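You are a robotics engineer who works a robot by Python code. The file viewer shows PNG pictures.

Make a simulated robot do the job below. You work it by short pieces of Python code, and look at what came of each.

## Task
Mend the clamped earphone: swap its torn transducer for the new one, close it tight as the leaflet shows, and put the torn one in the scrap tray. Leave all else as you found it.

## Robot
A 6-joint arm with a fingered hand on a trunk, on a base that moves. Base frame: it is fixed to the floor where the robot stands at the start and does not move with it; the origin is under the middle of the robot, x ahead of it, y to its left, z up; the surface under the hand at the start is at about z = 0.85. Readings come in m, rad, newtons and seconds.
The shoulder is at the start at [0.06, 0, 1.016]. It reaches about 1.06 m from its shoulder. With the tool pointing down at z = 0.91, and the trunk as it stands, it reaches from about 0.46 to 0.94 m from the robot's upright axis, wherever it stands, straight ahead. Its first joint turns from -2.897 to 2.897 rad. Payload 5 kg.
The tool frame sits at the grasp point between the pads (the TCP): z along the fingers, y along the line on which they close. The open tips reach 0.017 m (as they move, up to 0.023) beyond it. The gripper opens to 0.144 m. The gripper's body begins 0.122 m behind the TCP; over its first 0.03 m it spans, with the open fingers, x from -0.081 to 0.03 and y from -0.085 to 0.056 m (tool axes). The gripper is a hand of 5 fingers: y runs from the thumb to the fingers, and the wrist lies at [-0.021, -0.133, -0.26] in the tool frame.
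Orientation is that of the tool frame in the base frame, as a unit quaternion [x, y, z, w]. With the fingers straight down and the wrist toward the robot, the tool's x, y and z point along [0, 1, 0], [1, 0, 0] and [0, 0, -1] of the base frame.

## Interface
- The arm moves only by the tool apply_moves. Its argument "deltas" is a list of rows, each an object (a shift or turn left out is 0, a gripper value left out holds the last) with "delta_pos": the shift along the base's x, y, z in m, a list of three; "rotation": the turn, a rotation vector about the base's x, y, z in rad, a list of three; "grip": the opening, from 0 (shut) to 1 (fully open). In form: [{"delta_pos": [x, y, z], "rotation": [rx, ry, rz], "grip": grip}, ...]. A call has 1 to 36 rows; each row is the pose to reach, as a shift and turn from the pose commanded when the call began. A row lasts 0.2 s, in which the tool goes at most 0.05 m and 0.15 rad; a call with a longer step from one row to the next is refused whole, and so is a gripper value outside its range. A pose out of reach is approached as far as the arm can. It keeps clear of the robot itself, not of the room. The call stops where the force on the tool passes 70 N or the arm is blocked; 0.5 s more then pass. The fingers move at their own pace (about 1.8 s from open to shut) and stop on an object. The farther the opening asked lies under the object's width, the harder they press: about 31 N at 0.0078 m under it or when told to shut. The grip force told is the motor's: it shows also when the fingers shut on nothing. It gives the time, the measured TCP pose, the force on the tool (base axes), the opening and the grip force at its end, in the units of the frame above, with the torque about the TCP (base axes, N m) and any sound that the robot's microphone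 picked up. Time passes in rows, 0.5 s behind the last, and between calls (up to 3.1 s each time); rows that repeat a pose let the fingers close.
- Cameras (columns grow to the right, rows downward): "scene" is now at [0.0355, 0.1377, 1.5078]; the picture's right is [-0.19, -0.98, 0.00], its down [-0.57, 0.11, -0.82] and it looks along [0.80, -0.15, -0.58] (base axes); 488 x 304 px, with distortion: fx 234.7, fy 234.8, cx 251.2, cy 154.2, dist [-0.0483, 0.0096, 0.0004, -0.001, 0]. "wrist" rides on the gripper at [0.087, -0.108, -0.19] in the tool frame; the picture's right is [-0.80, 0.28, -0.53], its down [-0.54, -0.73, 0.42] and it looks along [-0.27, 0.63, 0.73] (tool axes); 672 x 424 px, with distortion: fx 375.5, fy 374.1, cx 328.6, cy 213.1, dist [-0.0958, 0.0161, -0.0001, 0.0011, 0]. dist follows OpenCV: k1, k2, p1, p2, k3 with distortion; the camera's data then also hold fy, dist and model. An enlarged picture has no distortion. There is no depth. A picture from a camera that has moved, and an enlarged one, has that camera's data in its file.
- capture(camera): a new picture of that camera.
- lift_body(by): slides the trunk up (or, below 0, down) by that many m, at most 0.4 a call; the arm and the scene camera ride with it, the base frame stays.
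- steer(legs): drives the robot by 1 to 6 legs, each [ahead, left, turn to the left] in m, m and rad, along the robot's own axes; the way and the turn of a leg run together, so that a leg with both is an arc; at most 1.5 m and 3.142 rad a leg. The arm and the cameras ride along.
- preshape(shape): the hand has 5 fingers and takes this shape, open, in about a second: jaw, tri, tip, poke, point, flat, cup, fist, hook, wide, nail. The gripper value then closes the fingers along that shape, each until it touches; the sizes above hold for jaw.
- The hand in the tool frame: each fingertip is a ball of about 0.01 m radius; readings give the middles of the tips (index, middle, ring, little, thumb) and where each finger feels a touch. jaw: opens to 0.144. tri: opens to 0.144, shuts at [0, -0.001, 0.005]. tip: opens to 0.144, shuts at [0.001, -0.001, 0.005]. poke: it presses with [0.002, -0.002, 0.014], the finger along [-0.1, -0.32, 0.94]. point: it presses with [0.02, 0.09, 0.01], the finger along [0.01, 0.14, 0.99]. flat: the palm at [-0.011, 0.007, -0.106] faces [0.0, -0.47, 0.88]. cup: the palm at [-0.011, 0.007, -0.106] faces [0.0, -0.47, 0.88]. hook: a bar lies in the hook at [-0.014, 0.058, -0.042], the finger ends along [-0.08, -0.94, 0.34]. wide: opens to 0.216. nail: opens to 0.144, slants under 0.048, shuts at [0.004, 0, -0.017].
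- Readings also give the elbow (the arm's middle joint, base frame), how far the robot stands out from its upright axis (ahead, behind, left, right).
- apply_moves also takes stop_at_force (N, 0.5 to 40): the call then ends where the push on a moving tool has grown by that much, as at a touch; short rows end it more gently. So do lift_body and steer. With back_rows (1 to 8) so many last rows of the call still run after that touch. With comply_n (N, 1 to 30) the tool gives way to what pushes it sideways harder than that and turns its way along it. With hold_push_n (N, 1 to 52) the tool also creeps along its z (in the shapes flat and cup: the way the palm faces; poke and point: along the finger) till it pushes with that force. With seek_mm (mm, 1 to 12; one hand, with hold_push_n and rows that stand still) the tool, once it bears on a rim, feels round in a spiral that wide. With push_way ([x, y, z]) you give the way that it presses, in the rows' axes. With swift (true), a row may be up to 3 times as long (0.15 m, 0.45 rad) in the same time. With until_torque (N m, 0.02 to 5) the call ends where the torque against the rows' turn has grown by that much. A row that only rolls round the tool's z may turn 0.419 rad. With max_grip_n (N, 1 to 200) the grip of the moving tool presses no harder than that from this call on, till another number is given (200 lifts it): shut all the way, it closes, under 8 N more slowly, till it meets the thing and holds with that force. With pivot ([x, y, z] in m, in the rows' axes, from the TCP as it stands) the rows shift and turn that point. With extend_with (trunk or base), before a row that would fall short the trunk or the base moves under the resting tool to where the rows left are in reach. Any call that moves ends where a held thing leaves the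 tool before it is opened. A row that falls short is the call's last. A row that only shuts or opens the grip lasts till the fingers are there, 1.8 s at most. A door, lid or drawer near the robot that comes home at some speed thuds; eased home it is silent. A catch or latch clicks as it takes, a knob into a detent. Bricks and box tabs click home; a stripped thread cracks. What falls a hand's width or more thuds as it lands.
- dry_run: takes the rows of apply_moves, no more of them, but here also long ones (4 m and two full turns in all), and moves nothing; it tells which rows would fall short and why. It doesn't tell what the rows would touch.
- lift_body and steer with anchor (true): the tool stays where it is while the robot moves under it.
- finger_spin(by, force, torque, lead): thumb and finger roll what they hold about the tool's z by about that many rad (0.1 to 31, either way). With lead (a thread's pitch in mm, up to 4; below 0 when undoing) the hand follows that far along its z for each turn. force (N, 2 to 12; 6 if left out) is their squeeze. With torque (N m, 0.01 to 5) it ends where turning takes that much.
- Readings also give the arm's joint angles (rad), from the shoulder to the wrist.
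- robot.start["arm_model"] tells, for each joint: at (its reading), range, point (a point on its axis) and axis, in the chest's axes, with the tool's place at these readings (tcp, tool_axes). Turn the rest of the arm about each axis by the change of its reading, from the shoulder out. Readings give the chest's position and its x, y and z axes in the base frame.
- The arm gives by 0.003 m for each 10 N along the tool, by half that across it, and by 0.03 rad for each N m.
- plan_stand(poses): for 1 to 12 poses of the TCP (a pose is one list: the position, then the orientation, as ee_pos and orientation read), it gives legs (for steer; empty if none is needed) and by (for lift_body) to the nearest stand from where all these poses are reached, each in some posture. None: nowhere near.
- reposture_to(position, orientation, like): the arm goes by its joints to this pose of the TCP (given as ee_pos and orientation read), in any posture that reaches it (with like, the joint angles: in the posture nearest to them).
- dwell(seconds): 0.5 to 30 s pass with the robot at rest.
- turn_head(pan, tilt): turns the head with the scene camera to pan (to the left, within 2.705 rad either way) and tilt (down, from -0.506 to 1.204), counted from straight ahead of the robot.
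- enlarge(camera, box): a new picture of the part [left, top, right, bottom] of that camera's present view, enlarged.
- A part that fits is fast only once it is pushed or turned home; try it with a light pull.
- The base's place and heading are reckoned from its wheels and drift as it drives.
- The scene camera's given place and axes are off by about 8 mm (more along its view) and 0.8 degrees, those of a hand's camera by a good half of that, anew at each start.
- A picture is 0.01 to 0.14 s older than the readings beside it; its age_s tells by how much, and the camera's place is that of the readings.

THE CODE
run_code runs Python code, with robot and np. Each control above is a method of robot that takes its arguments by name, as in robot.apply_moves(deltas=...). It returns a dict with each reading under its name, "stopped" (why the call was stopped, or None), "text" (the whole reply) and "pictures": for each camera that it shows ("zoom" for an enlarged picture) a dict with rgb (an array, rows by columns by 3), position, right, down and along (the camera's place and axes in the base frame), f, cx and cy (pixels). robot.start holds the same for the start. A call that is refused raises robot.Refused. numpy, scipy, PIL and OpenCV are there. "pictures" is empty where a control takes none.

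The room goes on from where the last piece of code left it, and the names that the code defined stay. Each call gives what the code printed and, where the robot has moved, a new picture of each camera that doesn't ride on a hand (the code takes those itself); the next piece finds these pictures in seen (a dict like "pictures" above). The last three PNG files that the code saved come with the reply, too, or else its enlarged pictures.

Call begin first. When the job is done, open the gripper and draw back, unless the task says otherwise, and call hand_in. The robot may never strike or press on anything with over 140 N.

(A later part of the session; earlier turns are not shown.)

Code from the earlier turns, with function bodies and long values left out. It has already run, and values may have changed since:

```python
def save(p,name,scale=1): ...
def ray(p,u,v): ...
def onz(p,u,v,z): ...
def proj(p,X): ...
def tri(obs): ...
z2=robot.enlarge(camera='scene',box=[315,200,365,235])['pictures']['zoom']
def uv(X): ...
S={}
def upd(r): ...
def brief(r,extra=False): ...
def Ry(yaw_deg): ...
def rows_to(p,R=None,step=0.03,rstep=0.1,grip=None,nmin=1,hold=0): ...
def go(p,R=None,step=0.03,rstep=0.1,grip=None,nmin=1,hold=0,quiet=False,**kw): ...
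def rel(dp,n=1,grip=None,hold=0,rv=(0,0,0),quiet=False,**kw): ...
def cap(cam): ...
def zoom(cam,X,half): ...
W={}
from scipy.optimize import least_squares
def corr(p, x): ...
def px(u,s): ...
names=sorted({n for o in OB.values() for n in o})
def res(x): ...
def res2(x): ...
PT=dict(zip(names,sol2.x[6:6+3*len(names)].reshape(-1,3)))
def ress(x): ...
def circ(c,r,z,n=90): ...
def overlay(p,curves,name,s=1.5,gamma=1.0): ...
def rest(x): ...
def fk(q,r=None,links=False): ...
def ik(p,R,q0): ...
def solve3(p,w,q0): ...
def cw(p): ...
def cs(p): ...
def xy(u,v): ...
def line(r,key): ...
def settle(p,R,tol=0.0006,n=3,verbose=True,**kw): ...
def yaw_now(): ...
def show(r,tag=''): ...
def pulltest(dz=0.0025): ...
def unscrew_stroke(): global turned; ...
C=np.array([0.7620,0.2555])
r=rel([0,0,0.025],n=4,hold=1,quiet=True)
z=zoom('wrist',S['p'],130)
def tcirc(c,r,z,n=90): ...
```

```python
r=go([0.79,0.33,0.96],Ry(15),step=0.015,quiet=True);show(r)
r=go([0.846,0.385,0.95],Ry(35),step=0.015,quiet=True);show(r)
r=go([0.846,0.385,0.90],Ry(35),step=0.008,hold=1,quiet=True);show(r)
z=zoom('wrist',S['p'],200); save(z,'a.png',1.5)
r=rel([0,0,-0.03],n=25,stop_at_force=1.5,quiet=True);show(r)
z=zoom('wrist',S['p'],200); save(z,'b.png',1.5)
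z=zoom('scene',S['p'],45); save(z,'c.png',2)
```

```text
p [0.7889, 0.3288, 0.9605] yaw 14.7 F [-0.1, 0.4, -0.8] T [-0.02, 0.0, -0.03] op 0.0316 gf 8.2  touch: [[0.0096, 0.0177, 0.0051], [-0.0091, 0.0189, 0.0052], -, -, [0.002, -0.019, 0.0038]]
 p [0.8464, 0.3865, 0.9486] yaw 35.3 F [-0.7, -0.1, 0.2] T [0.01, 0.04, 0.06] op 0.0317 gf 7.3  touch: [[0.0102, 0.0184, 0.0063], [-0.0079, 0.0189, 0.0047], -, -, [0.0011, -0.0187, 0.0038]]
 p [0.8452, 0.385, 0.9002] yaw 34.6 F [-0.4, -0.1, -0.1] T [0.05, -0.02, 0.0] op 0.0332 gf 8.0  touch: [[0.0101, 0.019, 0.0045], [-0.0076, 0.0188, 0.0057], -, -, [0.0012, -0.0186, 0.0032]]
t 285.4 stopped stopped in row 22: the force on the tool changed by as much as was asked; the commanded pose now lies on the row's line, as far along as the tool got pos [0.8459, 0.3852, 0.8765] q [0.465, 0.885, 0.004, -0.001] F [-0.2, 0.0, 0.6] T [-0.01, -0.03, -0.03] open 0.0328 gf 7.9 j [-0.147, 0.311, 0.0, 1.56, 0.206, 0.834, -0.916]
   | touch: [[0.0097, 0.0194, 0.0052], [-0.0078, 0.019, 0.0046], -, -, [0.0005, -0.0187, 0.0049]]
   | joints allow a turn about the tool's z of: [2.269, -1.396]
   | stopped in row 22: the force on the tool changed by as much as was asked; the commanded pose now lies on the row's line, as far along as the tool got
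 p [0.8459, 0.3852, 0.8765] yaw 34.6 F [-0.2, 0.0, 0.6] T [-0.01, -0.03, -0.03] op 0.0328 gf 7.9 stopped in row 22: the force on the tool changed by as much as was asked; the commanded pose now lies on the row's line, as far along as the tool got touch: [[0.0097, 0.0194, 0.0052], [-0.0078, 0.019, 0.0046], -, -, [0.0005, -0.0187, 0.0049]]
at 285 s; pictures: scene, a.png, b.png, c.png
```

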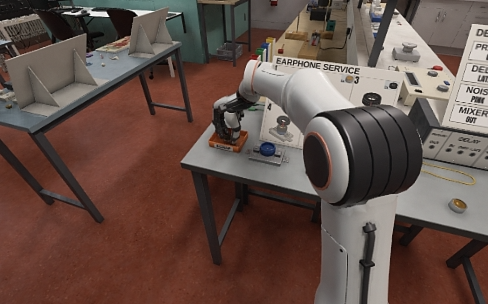

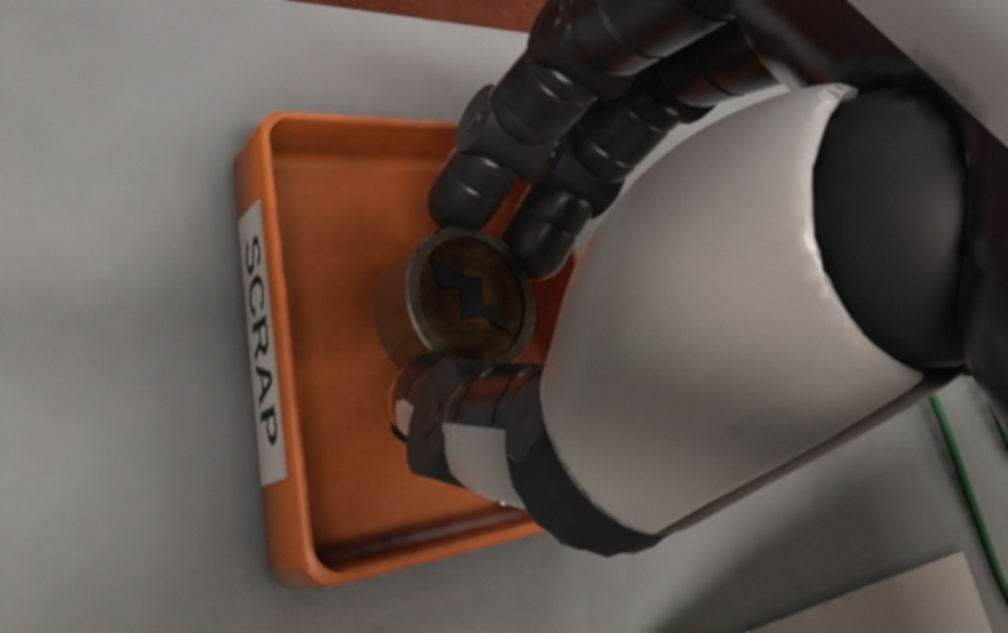

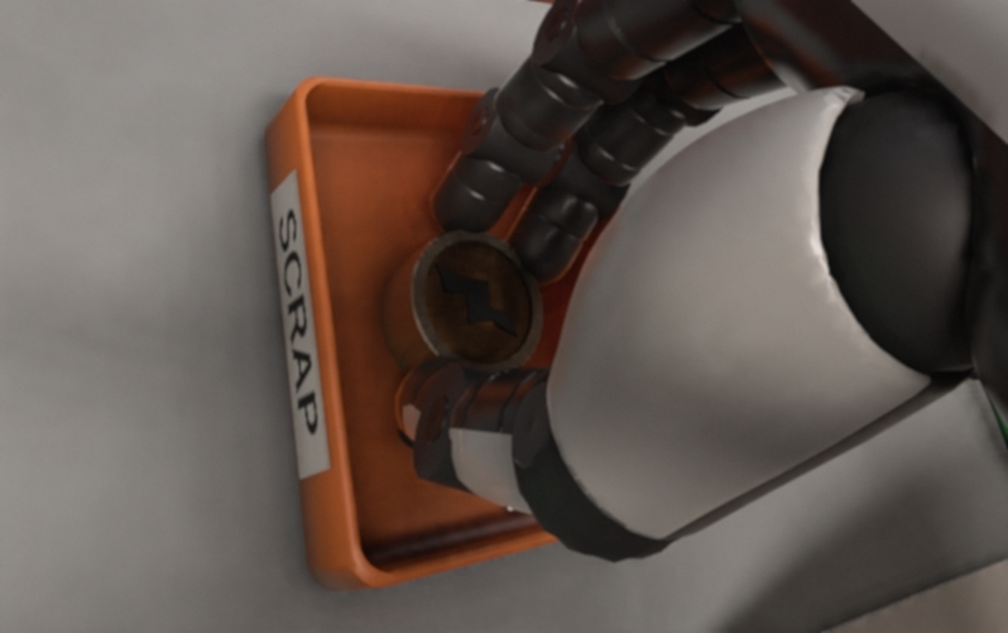

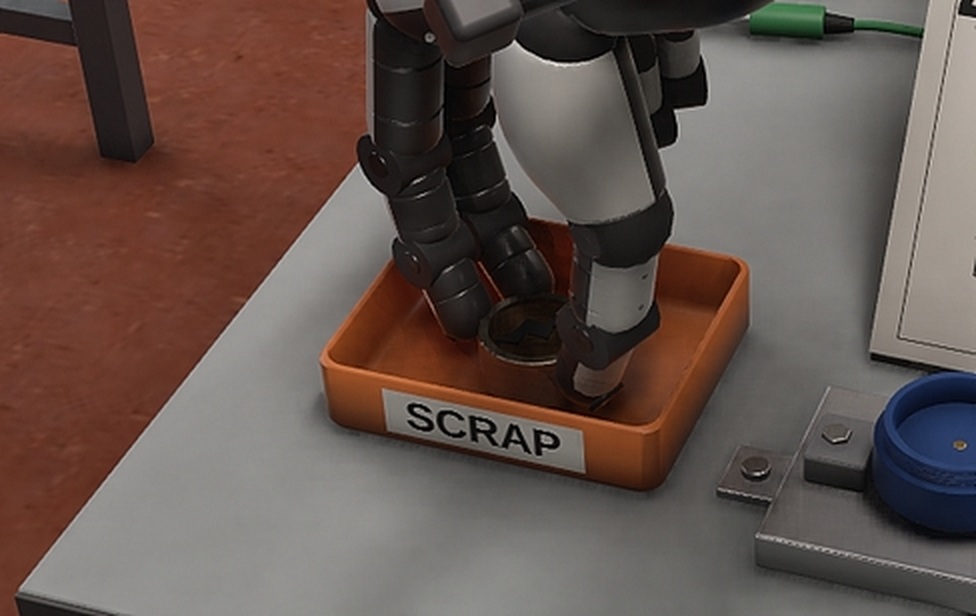

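```python
r=rel([0,0,0],grip=0.31,hold=3,quiet=True);show(r)
r=rel([0,0,0.09],n=8,quiet=True);show(r)
z=zoom('wrist',np.array([0.846,0.385,0.87]),150); save(z,'a.png',1.5)
r=go([0.745,0.24,0.97],Ry(0),step=0.02,hold=2,quiet=True);show(r)
W['I']=zoom('wrist',np.r_[C,0.89],90); overlay(cw(W['I']),[circ(C,0.0215,0.892),circ(C,0.024,0.892),np.array([PT[n] for n in names])],'b.png',gamma=0.8)
r=go([0.80,0.34,1.0],Ry(0),step=0.025,quiet=True);show(r)
robot.turn_head(pan=-0.75,tilt=0.72)
s2=cap('scene'); save(s2,'c.png',2)
```

```text
p [0.8458, 0.3852, 0.8764] yaw 34.6 F [-0.7, 0.2, 0.3] T [0.02, -0.02, 0.02] op 0.0432 gf 0.0  mean force: [0.2, 0.09, 0.33]
 p [0.8455, 0.3849, 0.9674] yaw 34.6 F [0.1, -1.1, 0.6] T [-0.04, 0.02, 0.0] op 0.0436 gf 0.1 
 p [0.7452, 0.24, 0.97] yaw 0.3 F [-0.1, 0.1, 0.3] T [0.02, 0.0, 0.06] op 0.0436 gf 0.1  mean force: [-0.41, -0.87, -0.02]
 p [0.8007, 0.3407, 1.0005] yaw 0.2 F [-0.2, 0.3, -0.3] T [0.0, -0.02, 0.0] op 0.0436 gf 0.1
at 295 s; pictures: scene, a.png, b.png, c.png
```

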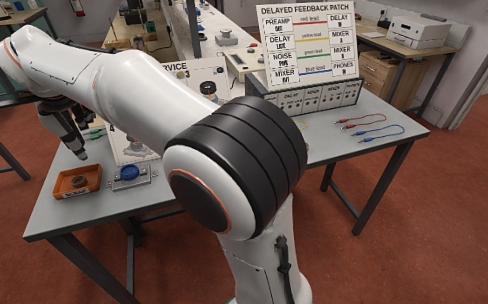

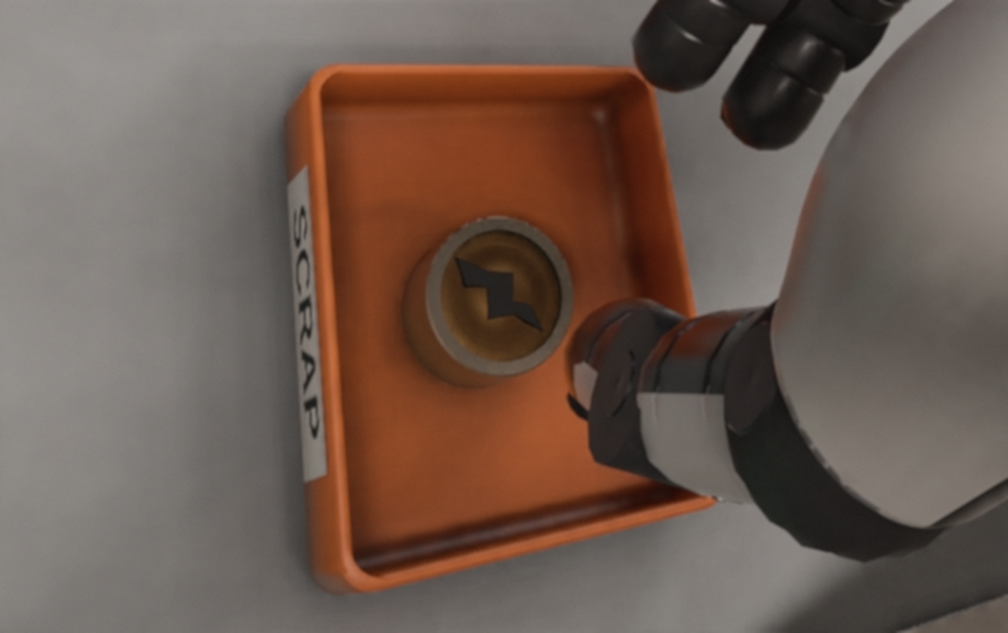

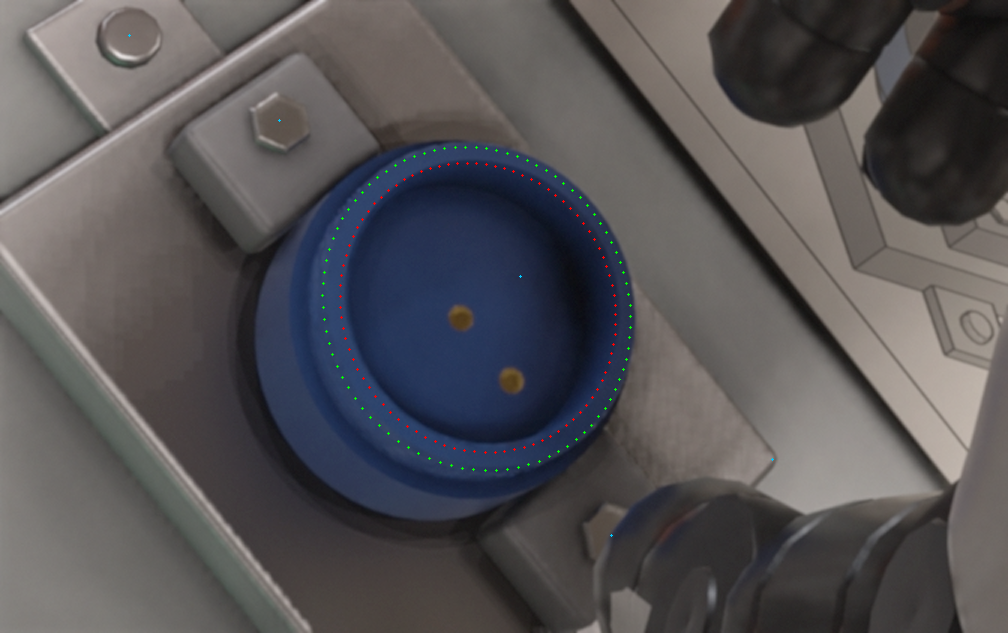

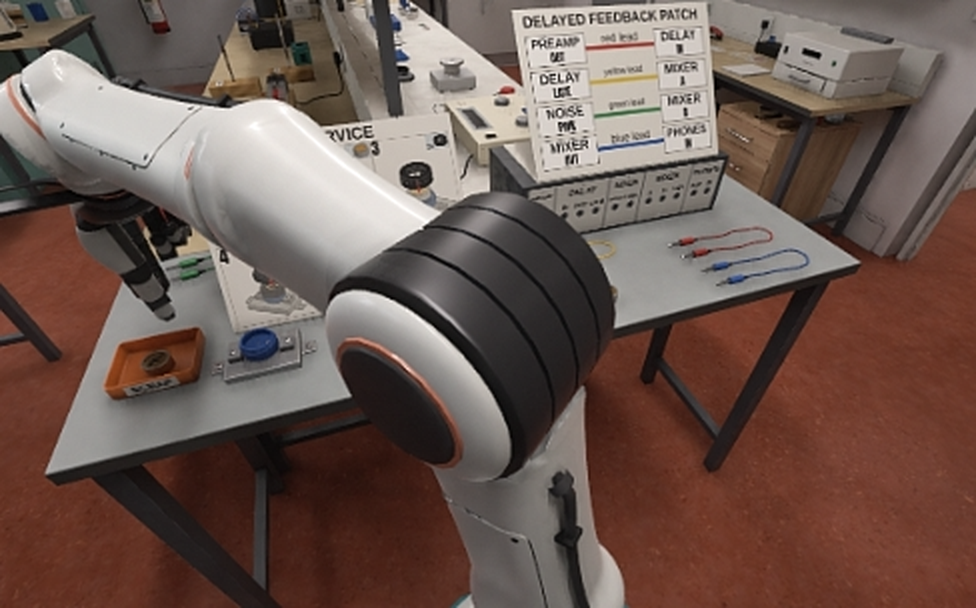

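```python
N0=onz(cs(z2),*px((477,320),2),0.873);print(N0)
tgt=np.array([N0[0]-0.0,N0[1]+0.04,0.98])
rows=rows_to(tgt,Ry(-40),step=0.025);d=robot.dry_run(deltas=rows)['text'];print(d)
if 'every row' in d:
    r=go(tgt,Ry(-40),step=0.025,hold=2,quiet=True);brief(r)
    W['N1']=zoom('wrist',N0,80); save(W['N1'],'a.png',1.5)
    save(cap('wrist'),'b.png',1.5)
```

```text
[ 0.4968 -0.2529  0.873 ]
every row is in reach
fingertips at the last pose, as now bent (base frame): [[0.529, -0.226, 0.973], [0.513, -0.244, 0.974], [0.466, -0.234, 1.058], [0.454, -0.246, 1.067], [0.471, -0.192, 0.975]]
t 302.0 stopped None pos [0.4948, -0.2133, 0.9791] q [0.907, 0.421, 0.0, -0.001] F [0.2, -0.6, -0.8] T [0.01, 0.01, 0.03] open 0.0436 gf 0.0 j [1.105, -0.159, 0.0, 1.854, 0.038, 1.014, -0.801]
   | mean force: [0.04, -0.22, -0.01]
   | joints allow a turn about the tool's z of: [2.443, -1.571]
at 302 s; pictures: scene, a.png, b.png
```

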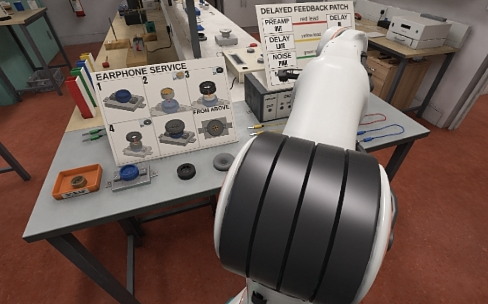

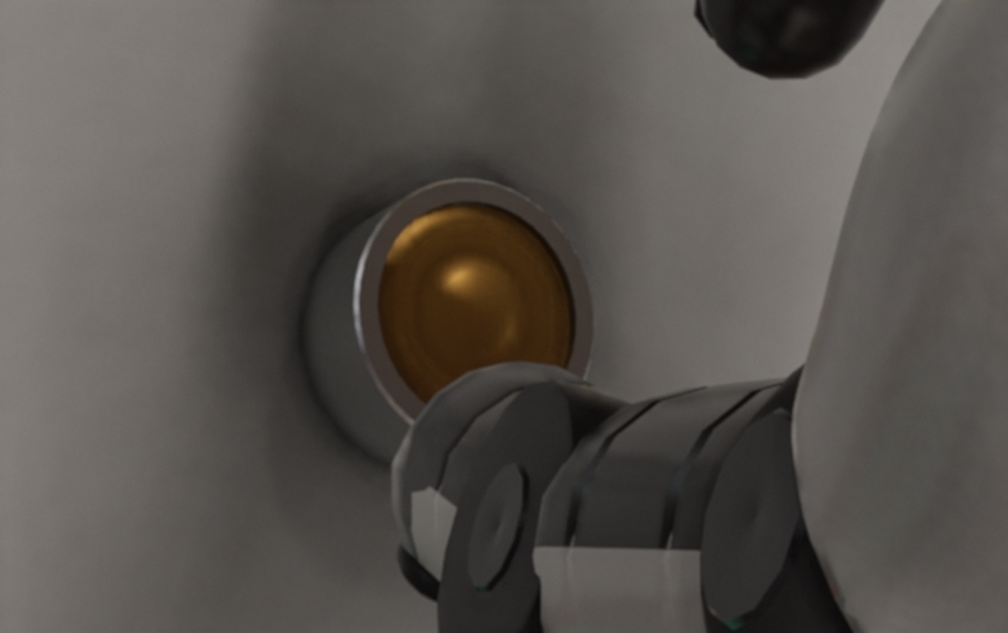

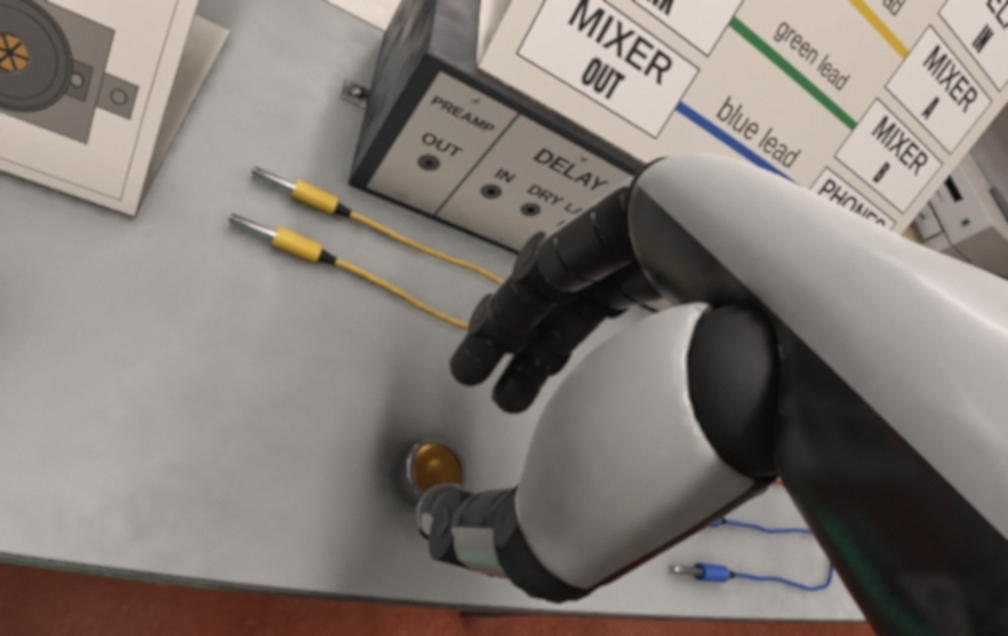

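```python
r=go([N0[0]-0.01,N0[1]+0.0,0.94],Ry(-15),step=0.015,hold=3,grip=0.5,quiet=True);show(r)
W['N2']=zoom('wrist',N0,70); save(W['N2'],'a.png',1.5)
r=go([N0[0],N0[1],0.92],Ry(-65),step=0.015,hold=3,quiet=True);show(r)
W['N3']=zoom('wrist',N0,70); save(W['N3'],'b.png',1.5)
```

```text
p [0.4883, -0.2542, 0.9394] yaw -14.9 F [0.7, 0.0, 1.3] T [0.01, 0.02, 0.01] op 0.0703 gf 0.1  mean force: [-0.17, 0.02, 0.1]
 p [0.498, -0.2551, 0.9223] yaw -65.2 F [0.5, -0.2, -0.2] T [-0.03, 0.02, 0.02] op 0.0703 gf 0.1  mean force: [-0.36, 0.05, 0.04]
at 306 s; pictures: scene, a.png, b.png
```

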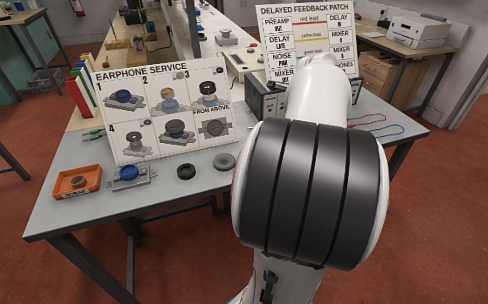

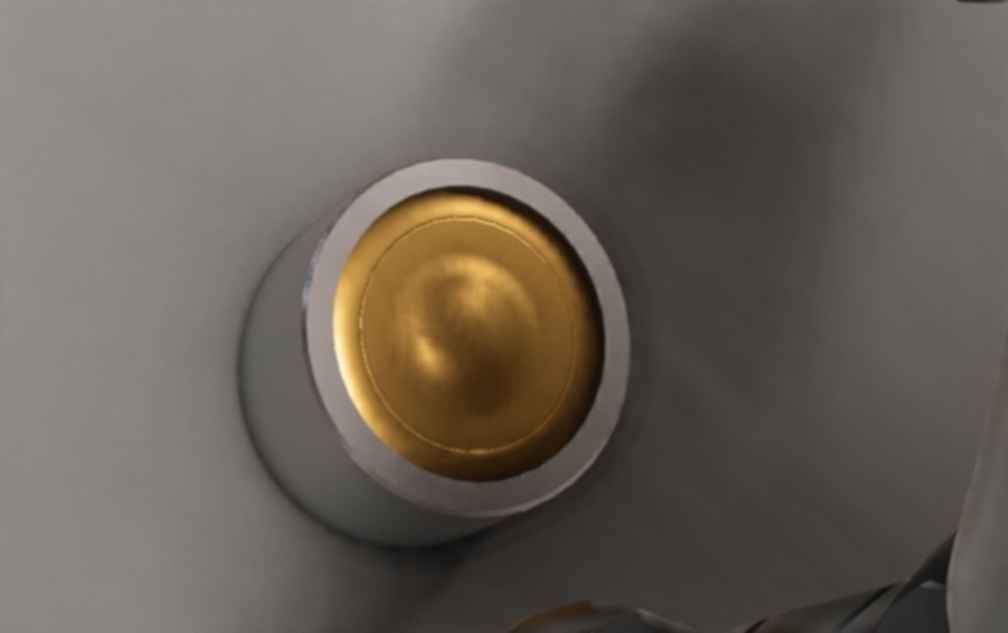

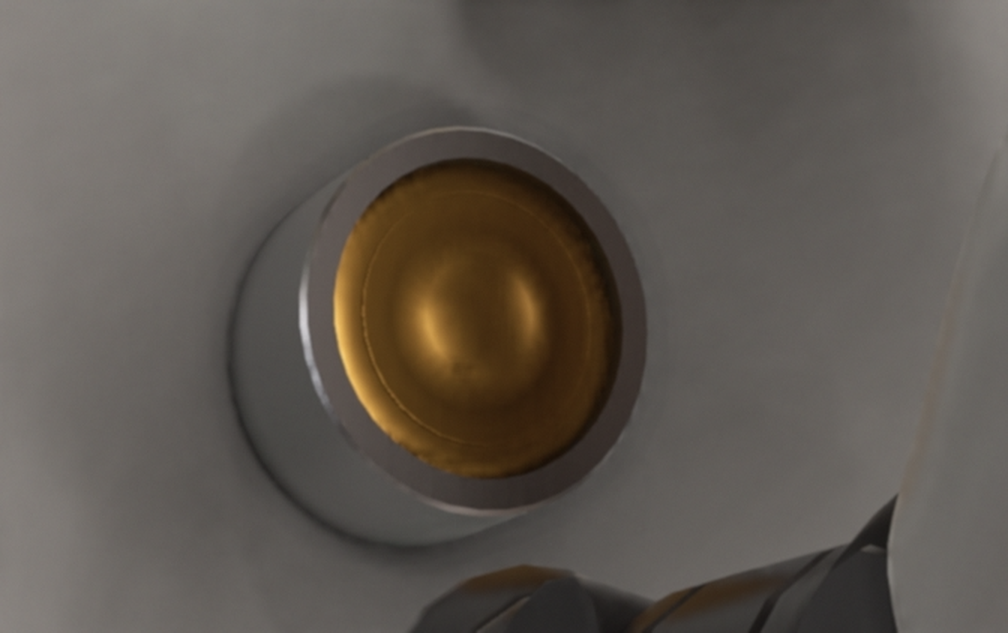

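```python
inner={'N1':[(380,300),(465,202),(575,325)],'N2':[(333,318),(455,186),(605,345),(482,481)],'N3':[(334,305),(466,158),(622,330),(490,478)]}
bott={'N1':[(305,335)],'N2':[(241,375),(400,546),(290,495)],'N3':[(231,360),(400,546),(285,500)]}
outer={'N1':[(462,178),(594,325)],'N2':[(456,158),(630,350)],'N3':[(462,126),(647,330)]}
def rn(x):
    out=[]
    for d,r_,z_ in((inner,x[3],x[2]),(bott,x[4],x[5]),(outer,x[4],x[2]-0.0003)):
        for k,l in d.items():
            for u in l: out.append(np.linalg.norm(onz(cw(W[k]),*px(u,1.5),z_)[:2]-x[:2])-r_)
    return np.array(out)*1000
sn=least_squares(rn,[N0[0],N0[1],.873,.016,.02,.851],x_scale=.001);print(sn.x,rn(sn.x).round(2))
for k,u in (('N1',(477,314)),('N2',(469,333)),('N3',(478,318))): print(k,onz(cw(W[k]),*px(u,1.5),0.872))
```

```text
[ 0.4955 -0.2546  0.872   0.0164  0.0199  0.8538] [-0.01  1.16 -0.52 -0.05 -0.33  0.08  0.09 -0.48 -0.36  0.37  0.04 -0.09 -0.14  0.09  0.23 -0.54 -0.    0.5   1.36 -0.54 -0.52 -0.07 -0.35  0.06]
N1 [ 0.4965 -0.2543  0.872 ]
N2 [ 0.4948 -0.2544  0.872 ]
N3 [ 0.495  -0.2542  0.872 ]
at 306 s; pictures: none, as the robot has not moved
```

```python
N=np.array([0.4951,-0.2544])
r=go([N[0],N[1],0.90],Ry(-45),step=0.008,hold=3,grip=0.36,quiet=True);show(r)
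r=go([N[0],N[1],0.8735],Ry(-45),step=0.003,stop_at_force=3,quiet=True);show(r)
r=rel([0,0,0],hold=2,quiet=True);show(r)
z=zoom('wrist',S['p'],110); save(z,'a.png',1.5)
r=rel([0,0,0],grip=0.12,hold=6,max_grip_n=7,quiet=True);show(r);print(line(r,'fingertips'))
W['N4']=zoom('wrist',S['p'],110); save(W['N4'],'b.png',1.5)
```

```text
p [0.4941, -0.2518, 0.8995] yaw -44.8 F [-0.2, 0.5, -0.1] T [-0.03, 0.0, 0.02] op 0.0521 gf 0.0  mean force: [0.34, 0.2, 0.38]
 p [0.4962, -0.2546, 0.8723] yaw -45.3 F [0.2, -0.3, 0.0] T [0.01, 0.0, -0.03] op 0.0521 gf 0.1 
 p [0.4961, -0.2545, 0.8725] yaw -45.3 F [0.7, -0.1, 0.0] T [-0.06, 0.0, 0.0] op 0.0521 gf 0.0  mean force: [0.36, -0.22, 0.51]
 p [0.4961, -0.2545, 0.8725] yaw -45.3 F [0.0, -0.2, -0.1] T [-0.02, 0.02, -0.02] op 0.0316 gf 6.9  mean force: [0.18, -0.06, 0.22] touch: [[0.0096, 0.0191, 0.0059], [-0.008, 0.019, 0.0051], -, -, [0.0005, -0.0185, 0.0036]]
['fingertips: [[0.0118, 0.0261, 0.0063], [-0.0118, 0.0258, 0.0047], [-0.0362, -0.0071, -0.0935], [-0.0525, -0.0077, -0.0999], [0.0, -0.0277, 0.0043]]']
at 313 s; pictures: scene, a.png, b.png
```

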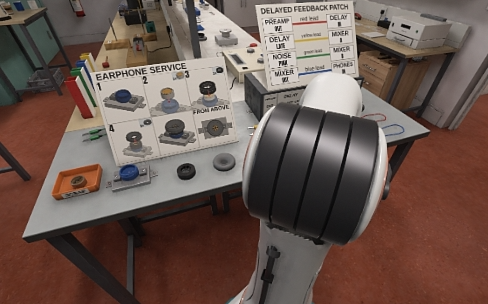

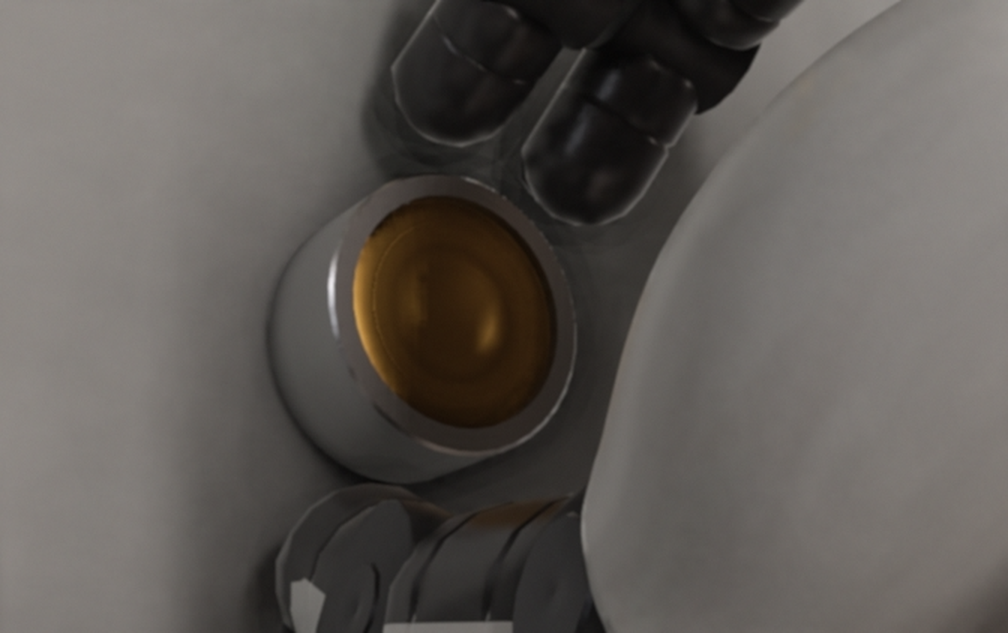

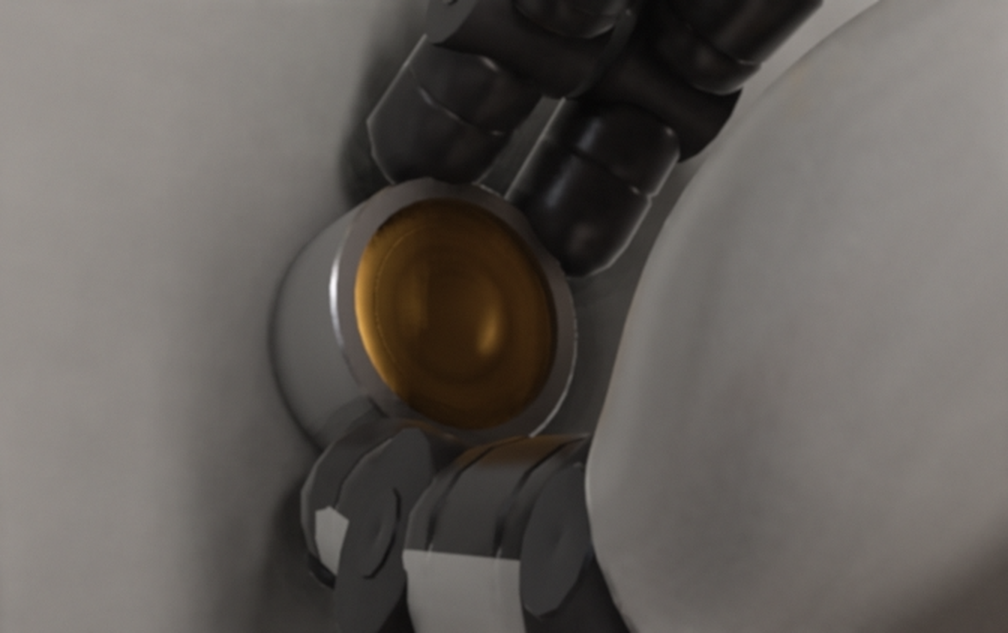

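```python
Ngrip=S['p'].copy(); Nrot=S['R']
r=rel([0,0,0.02],n=5,quiet=True);show(r)
r=rel([0,0,0.07],n=5,hold=1,quiet=True);show(r)
robot.turn_head(pan=-0.1,tilt=0.72)
r=go([0.64,0.02,0.96],Ry(-10),step=0.02,quiet=True);show(r)
r=go([C[0],C[1],0.95],Ry(25),step=0.02,hold=2,quiet=True);show(r)
W['N5']=zoom('wrist',S['p'],110); save(W['N5'],'a.png',1.5)
for k in ('N4','N5'): print(W[k]['cx'],W[k]['cy'],W[k]['f'])
z=zoom('scene',np.r_[C,0.915],35); save(z,'b.png',2)
```

```text
p [0.495, -0.2532, 0.8928] yaw -45.4 F [0.4, -0.3, -0.8] T [-0.05, -0.03, 0.0] op 0.0315 gf 7.3  touch: [[0.0095, 0.0189, 0.0064], [-0.0079, 0.0181, 0.0049], -, -, [0.0003, -0.0182, 0.0048]]
 p [0.4952, -0.2537, 0.9634] yaw -45.2 F [0.1, -0.6, -0.7] T [0.01, 0.02, -0.01] op 0.0315 gf 7.1  touch: [[0.009, 0.0186, 0.0062], [-0.0081, 0.0175, 0.0048], -, -, [0.0002, -0.0193, 0.0036]]
 p [0.6396, 0.0215, 0.9594] yaw -10.0 F [-0.4, -0.2, -0.5] T [-0.01, 0.01, 0.0] op 0.0315 gf 6.7  touch: [[0.0089, 0.0195, 0.0059], [-0.0072, 0.0176, 0.0049], -, -, [-0.0002, -0.0191, 0.0039]]
 p [0.7626, 0.2526, 0.9504] yaw 24.7 F [-0.2, 0.0, -1.2] T [-0.02, -0.03, 0.04] op 0.0318 gf 6.6  mean force: [0.19, 0.25, -0.59] touch: [[0.0081, 0.0198, 0.0051], [-0.0089, 0.0182, 0.0051], -, -, [-0.0005, -0.0191, 0.0044]]
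344.5 -23.5 1107.8
335.3 -26.5 1107.8
at 325 s; pictures: scene, a.png, b.png
```

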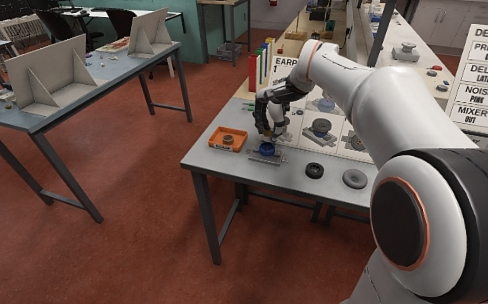

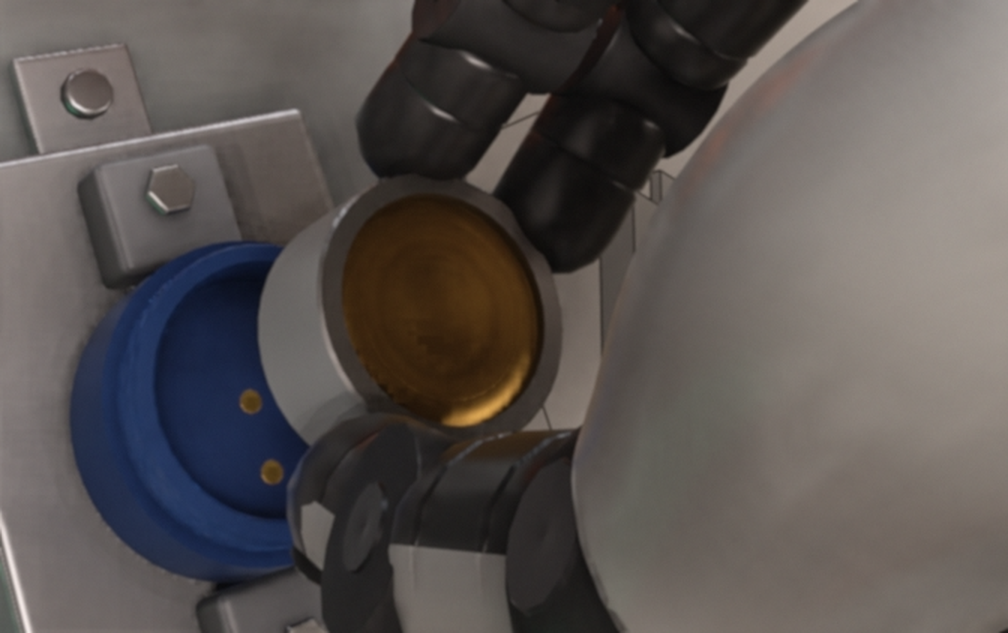

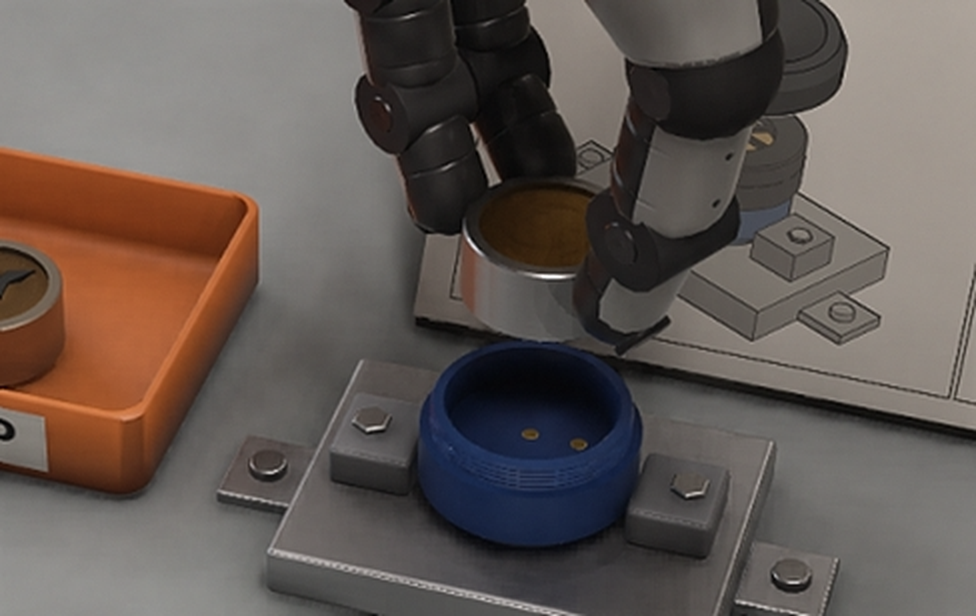

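```python
r=go([C[0],C[1],0.930],Ry(25),step=0.005,hold=2,quiet=True);show(r)
r=go([C[0],C[1],0.916],Ry(25),step=0.003,hold=3,quiet=True,stop_at_force=2);show(r)
def view_ins():
    zw=zoom('wrist',S['p']-[0,0,0.015],85); zs=zoom('scene',np.r_[C,0.9],22)
    cur=[tcirc([0,0],0.0199,0.0005),tcirc([0,0],0.0199,0.0205),circ(C,0.0207,0.892),circ(C,0.027,0.885)]
    overlay(cw(zw),cur,'a.png',gamma=0.7); overlay(cs(zs),cur,'b.png',2,gamma=0.7)
    return zw,zs
zw,zs=view_ins()
```

```text
p [0.7614, 0.2559, 0.9283] yaw 25.2 F [0.1, 0.4, -1.0] T [0.0, 0.01, 0.01] op 0.0319 gf 7.0  mean force: [0.1, -0.15, -1.02] touch: [[0.0084, 0.0197, 0.0063], [-0.0084, 0.0179, 0.0058], -, -, [0.0006, -0.019, 0.0039]]
 p [0.7621, 0.2552, 0.9161] yaw 25.2 F [-0.6, 0.4, -0.7] T [0.0, 0.01, 0.0] op 0.0318 gf 6.8  mean force: [-0.06, 0.41, -0.9] touch: [[0.0088, 0.0189, 0.0064], [-0.0084, 0.0185, 0.0064], -, -, [0.0003, -0.0198, 0.0035]]
at 328 s; pictures: scene, a.png, b.png
```

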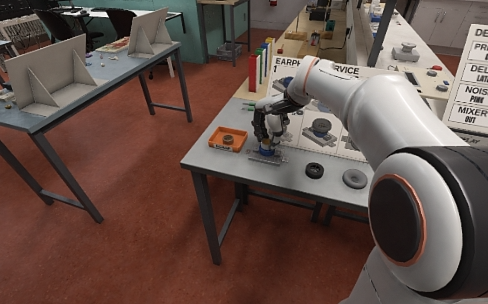

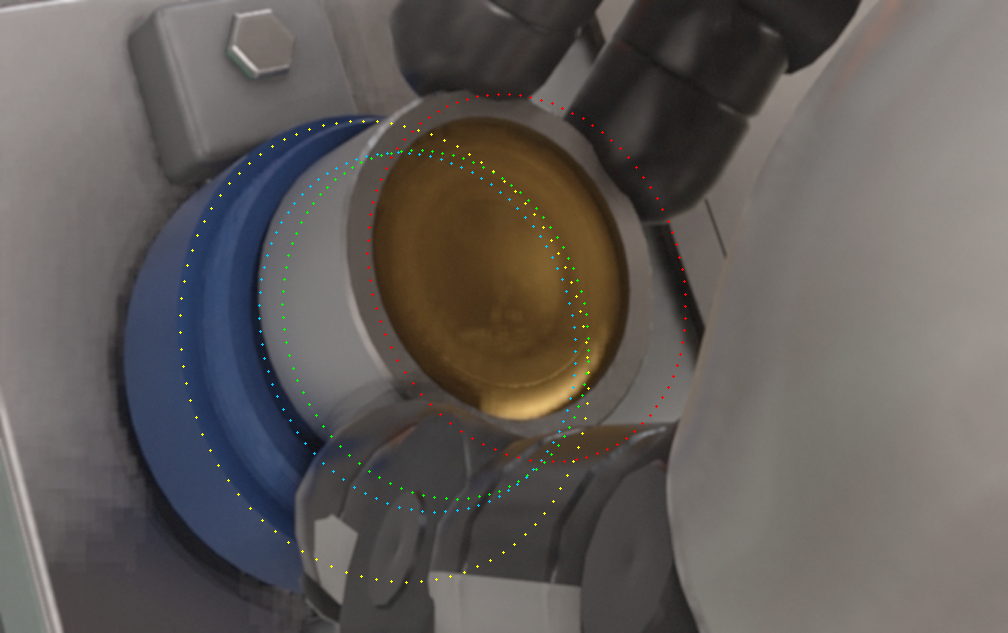

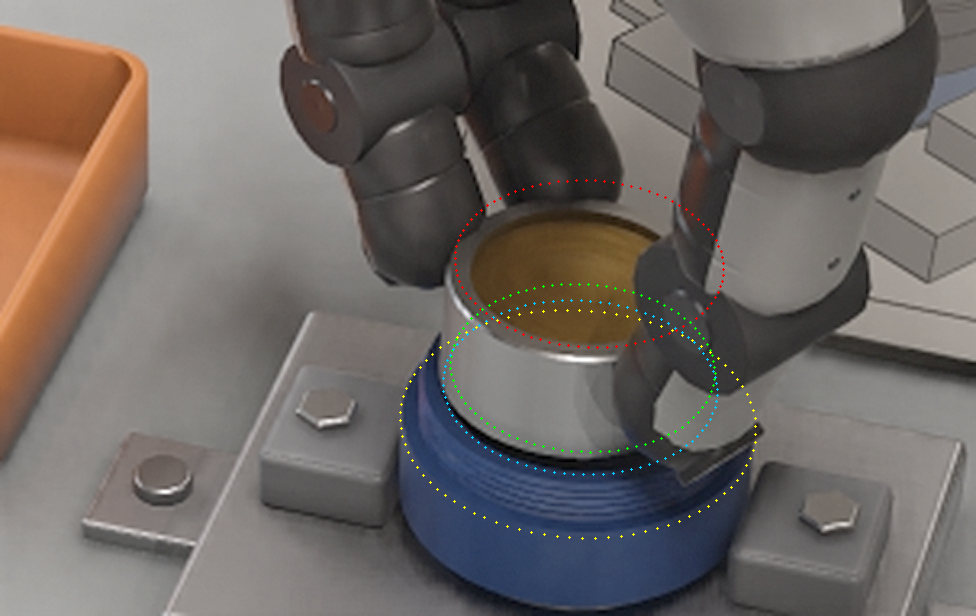

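```python
def refit(p,obs,s):
    f=lambda x: np.concatenate([proj(corr(p,np.r_[0,0,0,x,0]),PT[n])[0]-np.array(px(u,s)) for n,u in obs.items()])
    so=least_squares(f,[0,0],x_scale=.001); print('refit',so.x,f(so.x).round(1)); return corr(p,np.r_[0,0,0,so.x,0])
pw=refit(cw(zw),dict(hexL=(263,42)),1.5); ps=refit(cs(zs),dict(hexL=(326,408),hexR=(830,512),boltL=(163,477)),2)
def fitc(sets,x0):
    # sets: (camera,scale,radius,dz,points)
    def f(x): return np.array([np.linalg.norm(onz(p,*px(u,s),x[2]+dz)[:2]-x[:2])-r_ for p,s,r_,dz,l in sets for u in l])*1000
    so=least_squares(f,x0,x_scale=.001); print(so.x,f(so.x).round(2)); return so.x
Tc=fitc([(pw,1.5,0.0162,0,[(372,255),(485,117),(628,290),(528,419)]),(ps,2,0.0162,0,[(470,280),(580,208),(570,335)]),(ps,2,0.0197,-0.0003,[(444,282)])],np.r_[C,0.914])
print('in tool',S['R'].inv().apply(Tc-S['p']))
# the shell's rim from the view of the empty shell
pI=refit(cw(W['I']),dict(hexL=(281,122),boltL=(130,37),BR=(774,461)),1.5)
for z_ in (0.891,0.892,0.893):
    P=np.array([onz(pI,*px(u,1.5),z_) for u in [(347,295),(475,165),(614,320),(490,443)]]); 
    so=least_squares(lambda x:np.linalg.norm(P[:,:2]-x[:2],axis=1)-x[2],[C[0],C[1],.02]);print(z_,so.x)
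print(tri([(pI,*px((461,317),1.5)),(refit(cw(W['N5']),dict(hexL=(171,188),boltL=(88,92),BL=(298,111)),1.5),*px((251,401),1.5))]))
```

```text
refit [0.0007 0.0031] [0. 0.]
refit [ 0.0009 -0.0004] [-0.6 -0.6  1.3 -0.2 -0.7  0.9]
[0.76   0.2576 0.9166] [-0.25  0.05 -0.5   0.11 -0.2  -0.87 -1.06  0.11]
in tool [ 0.0031 -0.0009 -0.0005]
refit [ 0.0009 -0.001 ] [-0.3 -0.   0.6 -0.1 -0.4  0.1]
0.891 [0.7632 0.2555 0.0209]
0.892 [0.7627 0.2557 0.0208]
0.893 [0.7622 0.256  0.0207]
refit [-0.0011  0.0004] [ 0.2 -1.   0.3 -0.2 -0.5  1.2]
(array([0.7632, 0.2555, 0.8816]), [0.00012011954690594686, 0.0001201195469057583])
at 328 s; pictures: none, as the robot has not moved
```

```python
r=rel([0.0008,-0.0017,0],n=2,hold=3,quiet=True);show(r)
def view_ins():
    zw=zoom('wrist',S['p']-[0,0,0.015],85); zs=zoom('scene',np.r_[C,0.9],22)
    cur=[tcirc([0.002,0.0005],0.0199,0.002),tcirc([0.002,0.0005],0.0199,0.022),circ([0.7627,0.2557],0.0208,0.892)]
    overlay(cw(zw),cur,'a.png',gamma=0.7); overlay(cs(zs),cur,'b.png',2,gamma=0.7)
    return zw,zs
zw,zs=view_ins()
```

```text
p [0.7624, 0.2553, 0.9165] yaw 25.2 F [-0.1, -0.6, -0.2] T [-0.01, -0.03, 0.01] op 0.0319 gf 7.2  mean force: [0.1, -0.14, -0.66] touch: [[0.0095, 0.0198, 0.0065], [-0.0084, 0.0195, 0.0058], -, -, [0.0017, -0.0189, 0.0039]]
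at 330 s; pictures: scene, a.png, b.png
```

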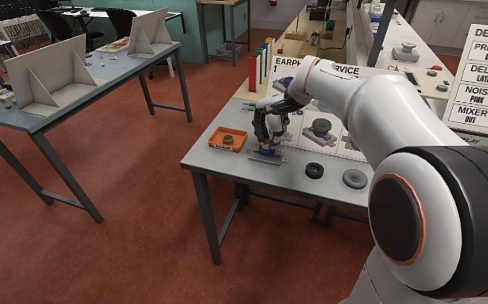

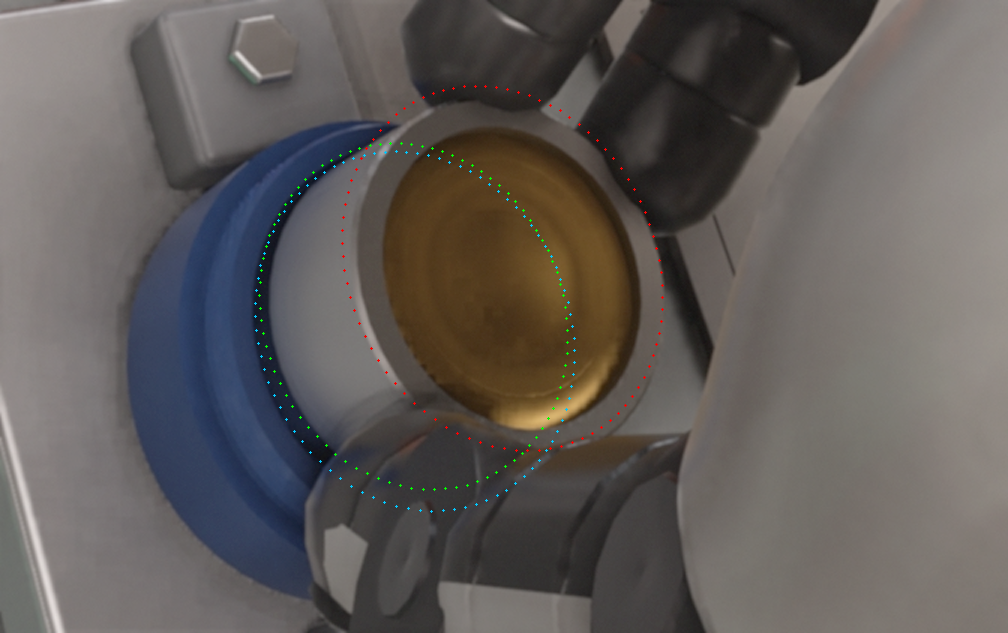

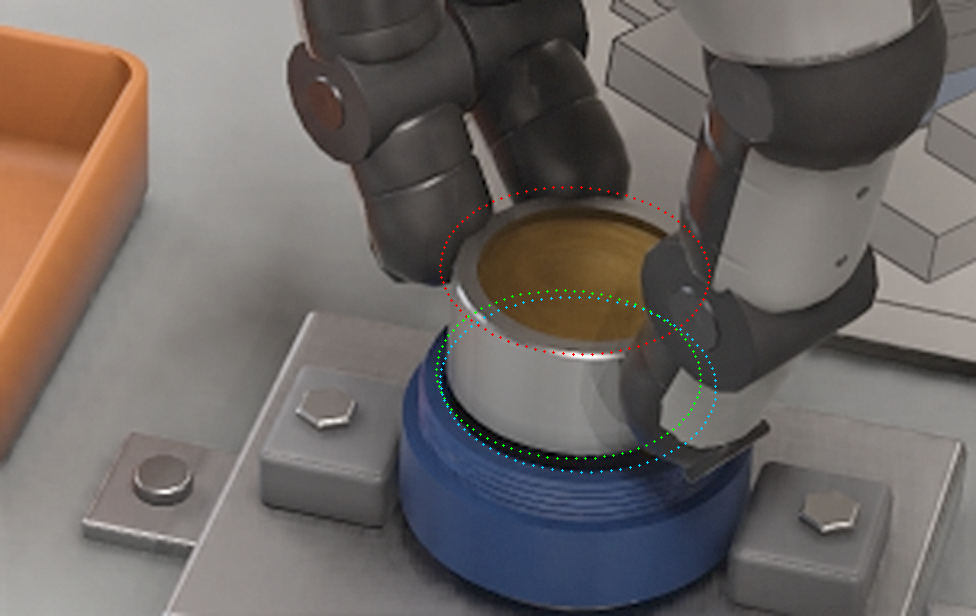

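```python
r=rel([0,0,-0.013],n=26,stop_at_force=2,quiet=True);show(r)
r=robot.dwell(seconds=0.6);upd(r);show(r)
zw=zoom('wrist',S['p']-[0,0,0.015],85); zs=zoom('scene',np.r_[C,0.9],22)
overlay(cw(zw),[],'a.png',gamma=0.7); overlay(cs(zs),[],'b.png',2,gamma=0.7)
```

```text
t 334.1 stopped stopped in row 21: the force on the tool changed by as much as was asked; the commanded pose now lies on the row's line, as far along as the tool got pos [0.7627, 0.254, 0.9098] q [0.536, 0.844, 0.003, 0.002] F [0.3, 1.2, 0.2] T [-0.01, -0.03, 0.0] open 0.0336 gf 6.9 j [0.073, 0.009, 0.0, 1.854, 0.225, 0.867, -0.991]
   | touch: [[0.009, 0.0193, 0.0058], [-0.0088, 0.0193, 0.0072], -, -, [-0.0004, -0.0185, 0.0041]]
   | joints allow a turn about the tool's z of: [2.793, -1.571]
   | stopped in row 21: the force on the tool changed by as much as was asked; the commanded pose now lies on the row's line, as far along as the tool got
 p [0.7627, 0.254, 0.9098] yaw 25.2 F [0.3, 1.2, 0.2] T [-0.01, -0.03, 0.0] op 0.0336 gf 6.9 stopped in row 21: the force on the tool changed by as much as was asked; the commanded pose now lies on the row's line, as far along as the tool got touch: [[0.009, 0.0193, 0.0058], [-0.0088, 0.0193, 0.0072], -, -, [-0.0004, -0.0185, 0.0041]]
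 p [0.7627, 0.254, 0.9098] yaw 25.2 F [0.3, 1.3, -0.7] T [0.0, 0.0, -0.03] op 0.0336 gf 7.1  mean force: [0.22, 0.7, 0.27] touch: [[0.0086, 0.0188, 0.0055], [-0.0087, 0.0192, 0.0069], -, -, [0.0003, -0.0186, 0.0037]]
at 335 s; pictures: scene, a.png, b.png
```

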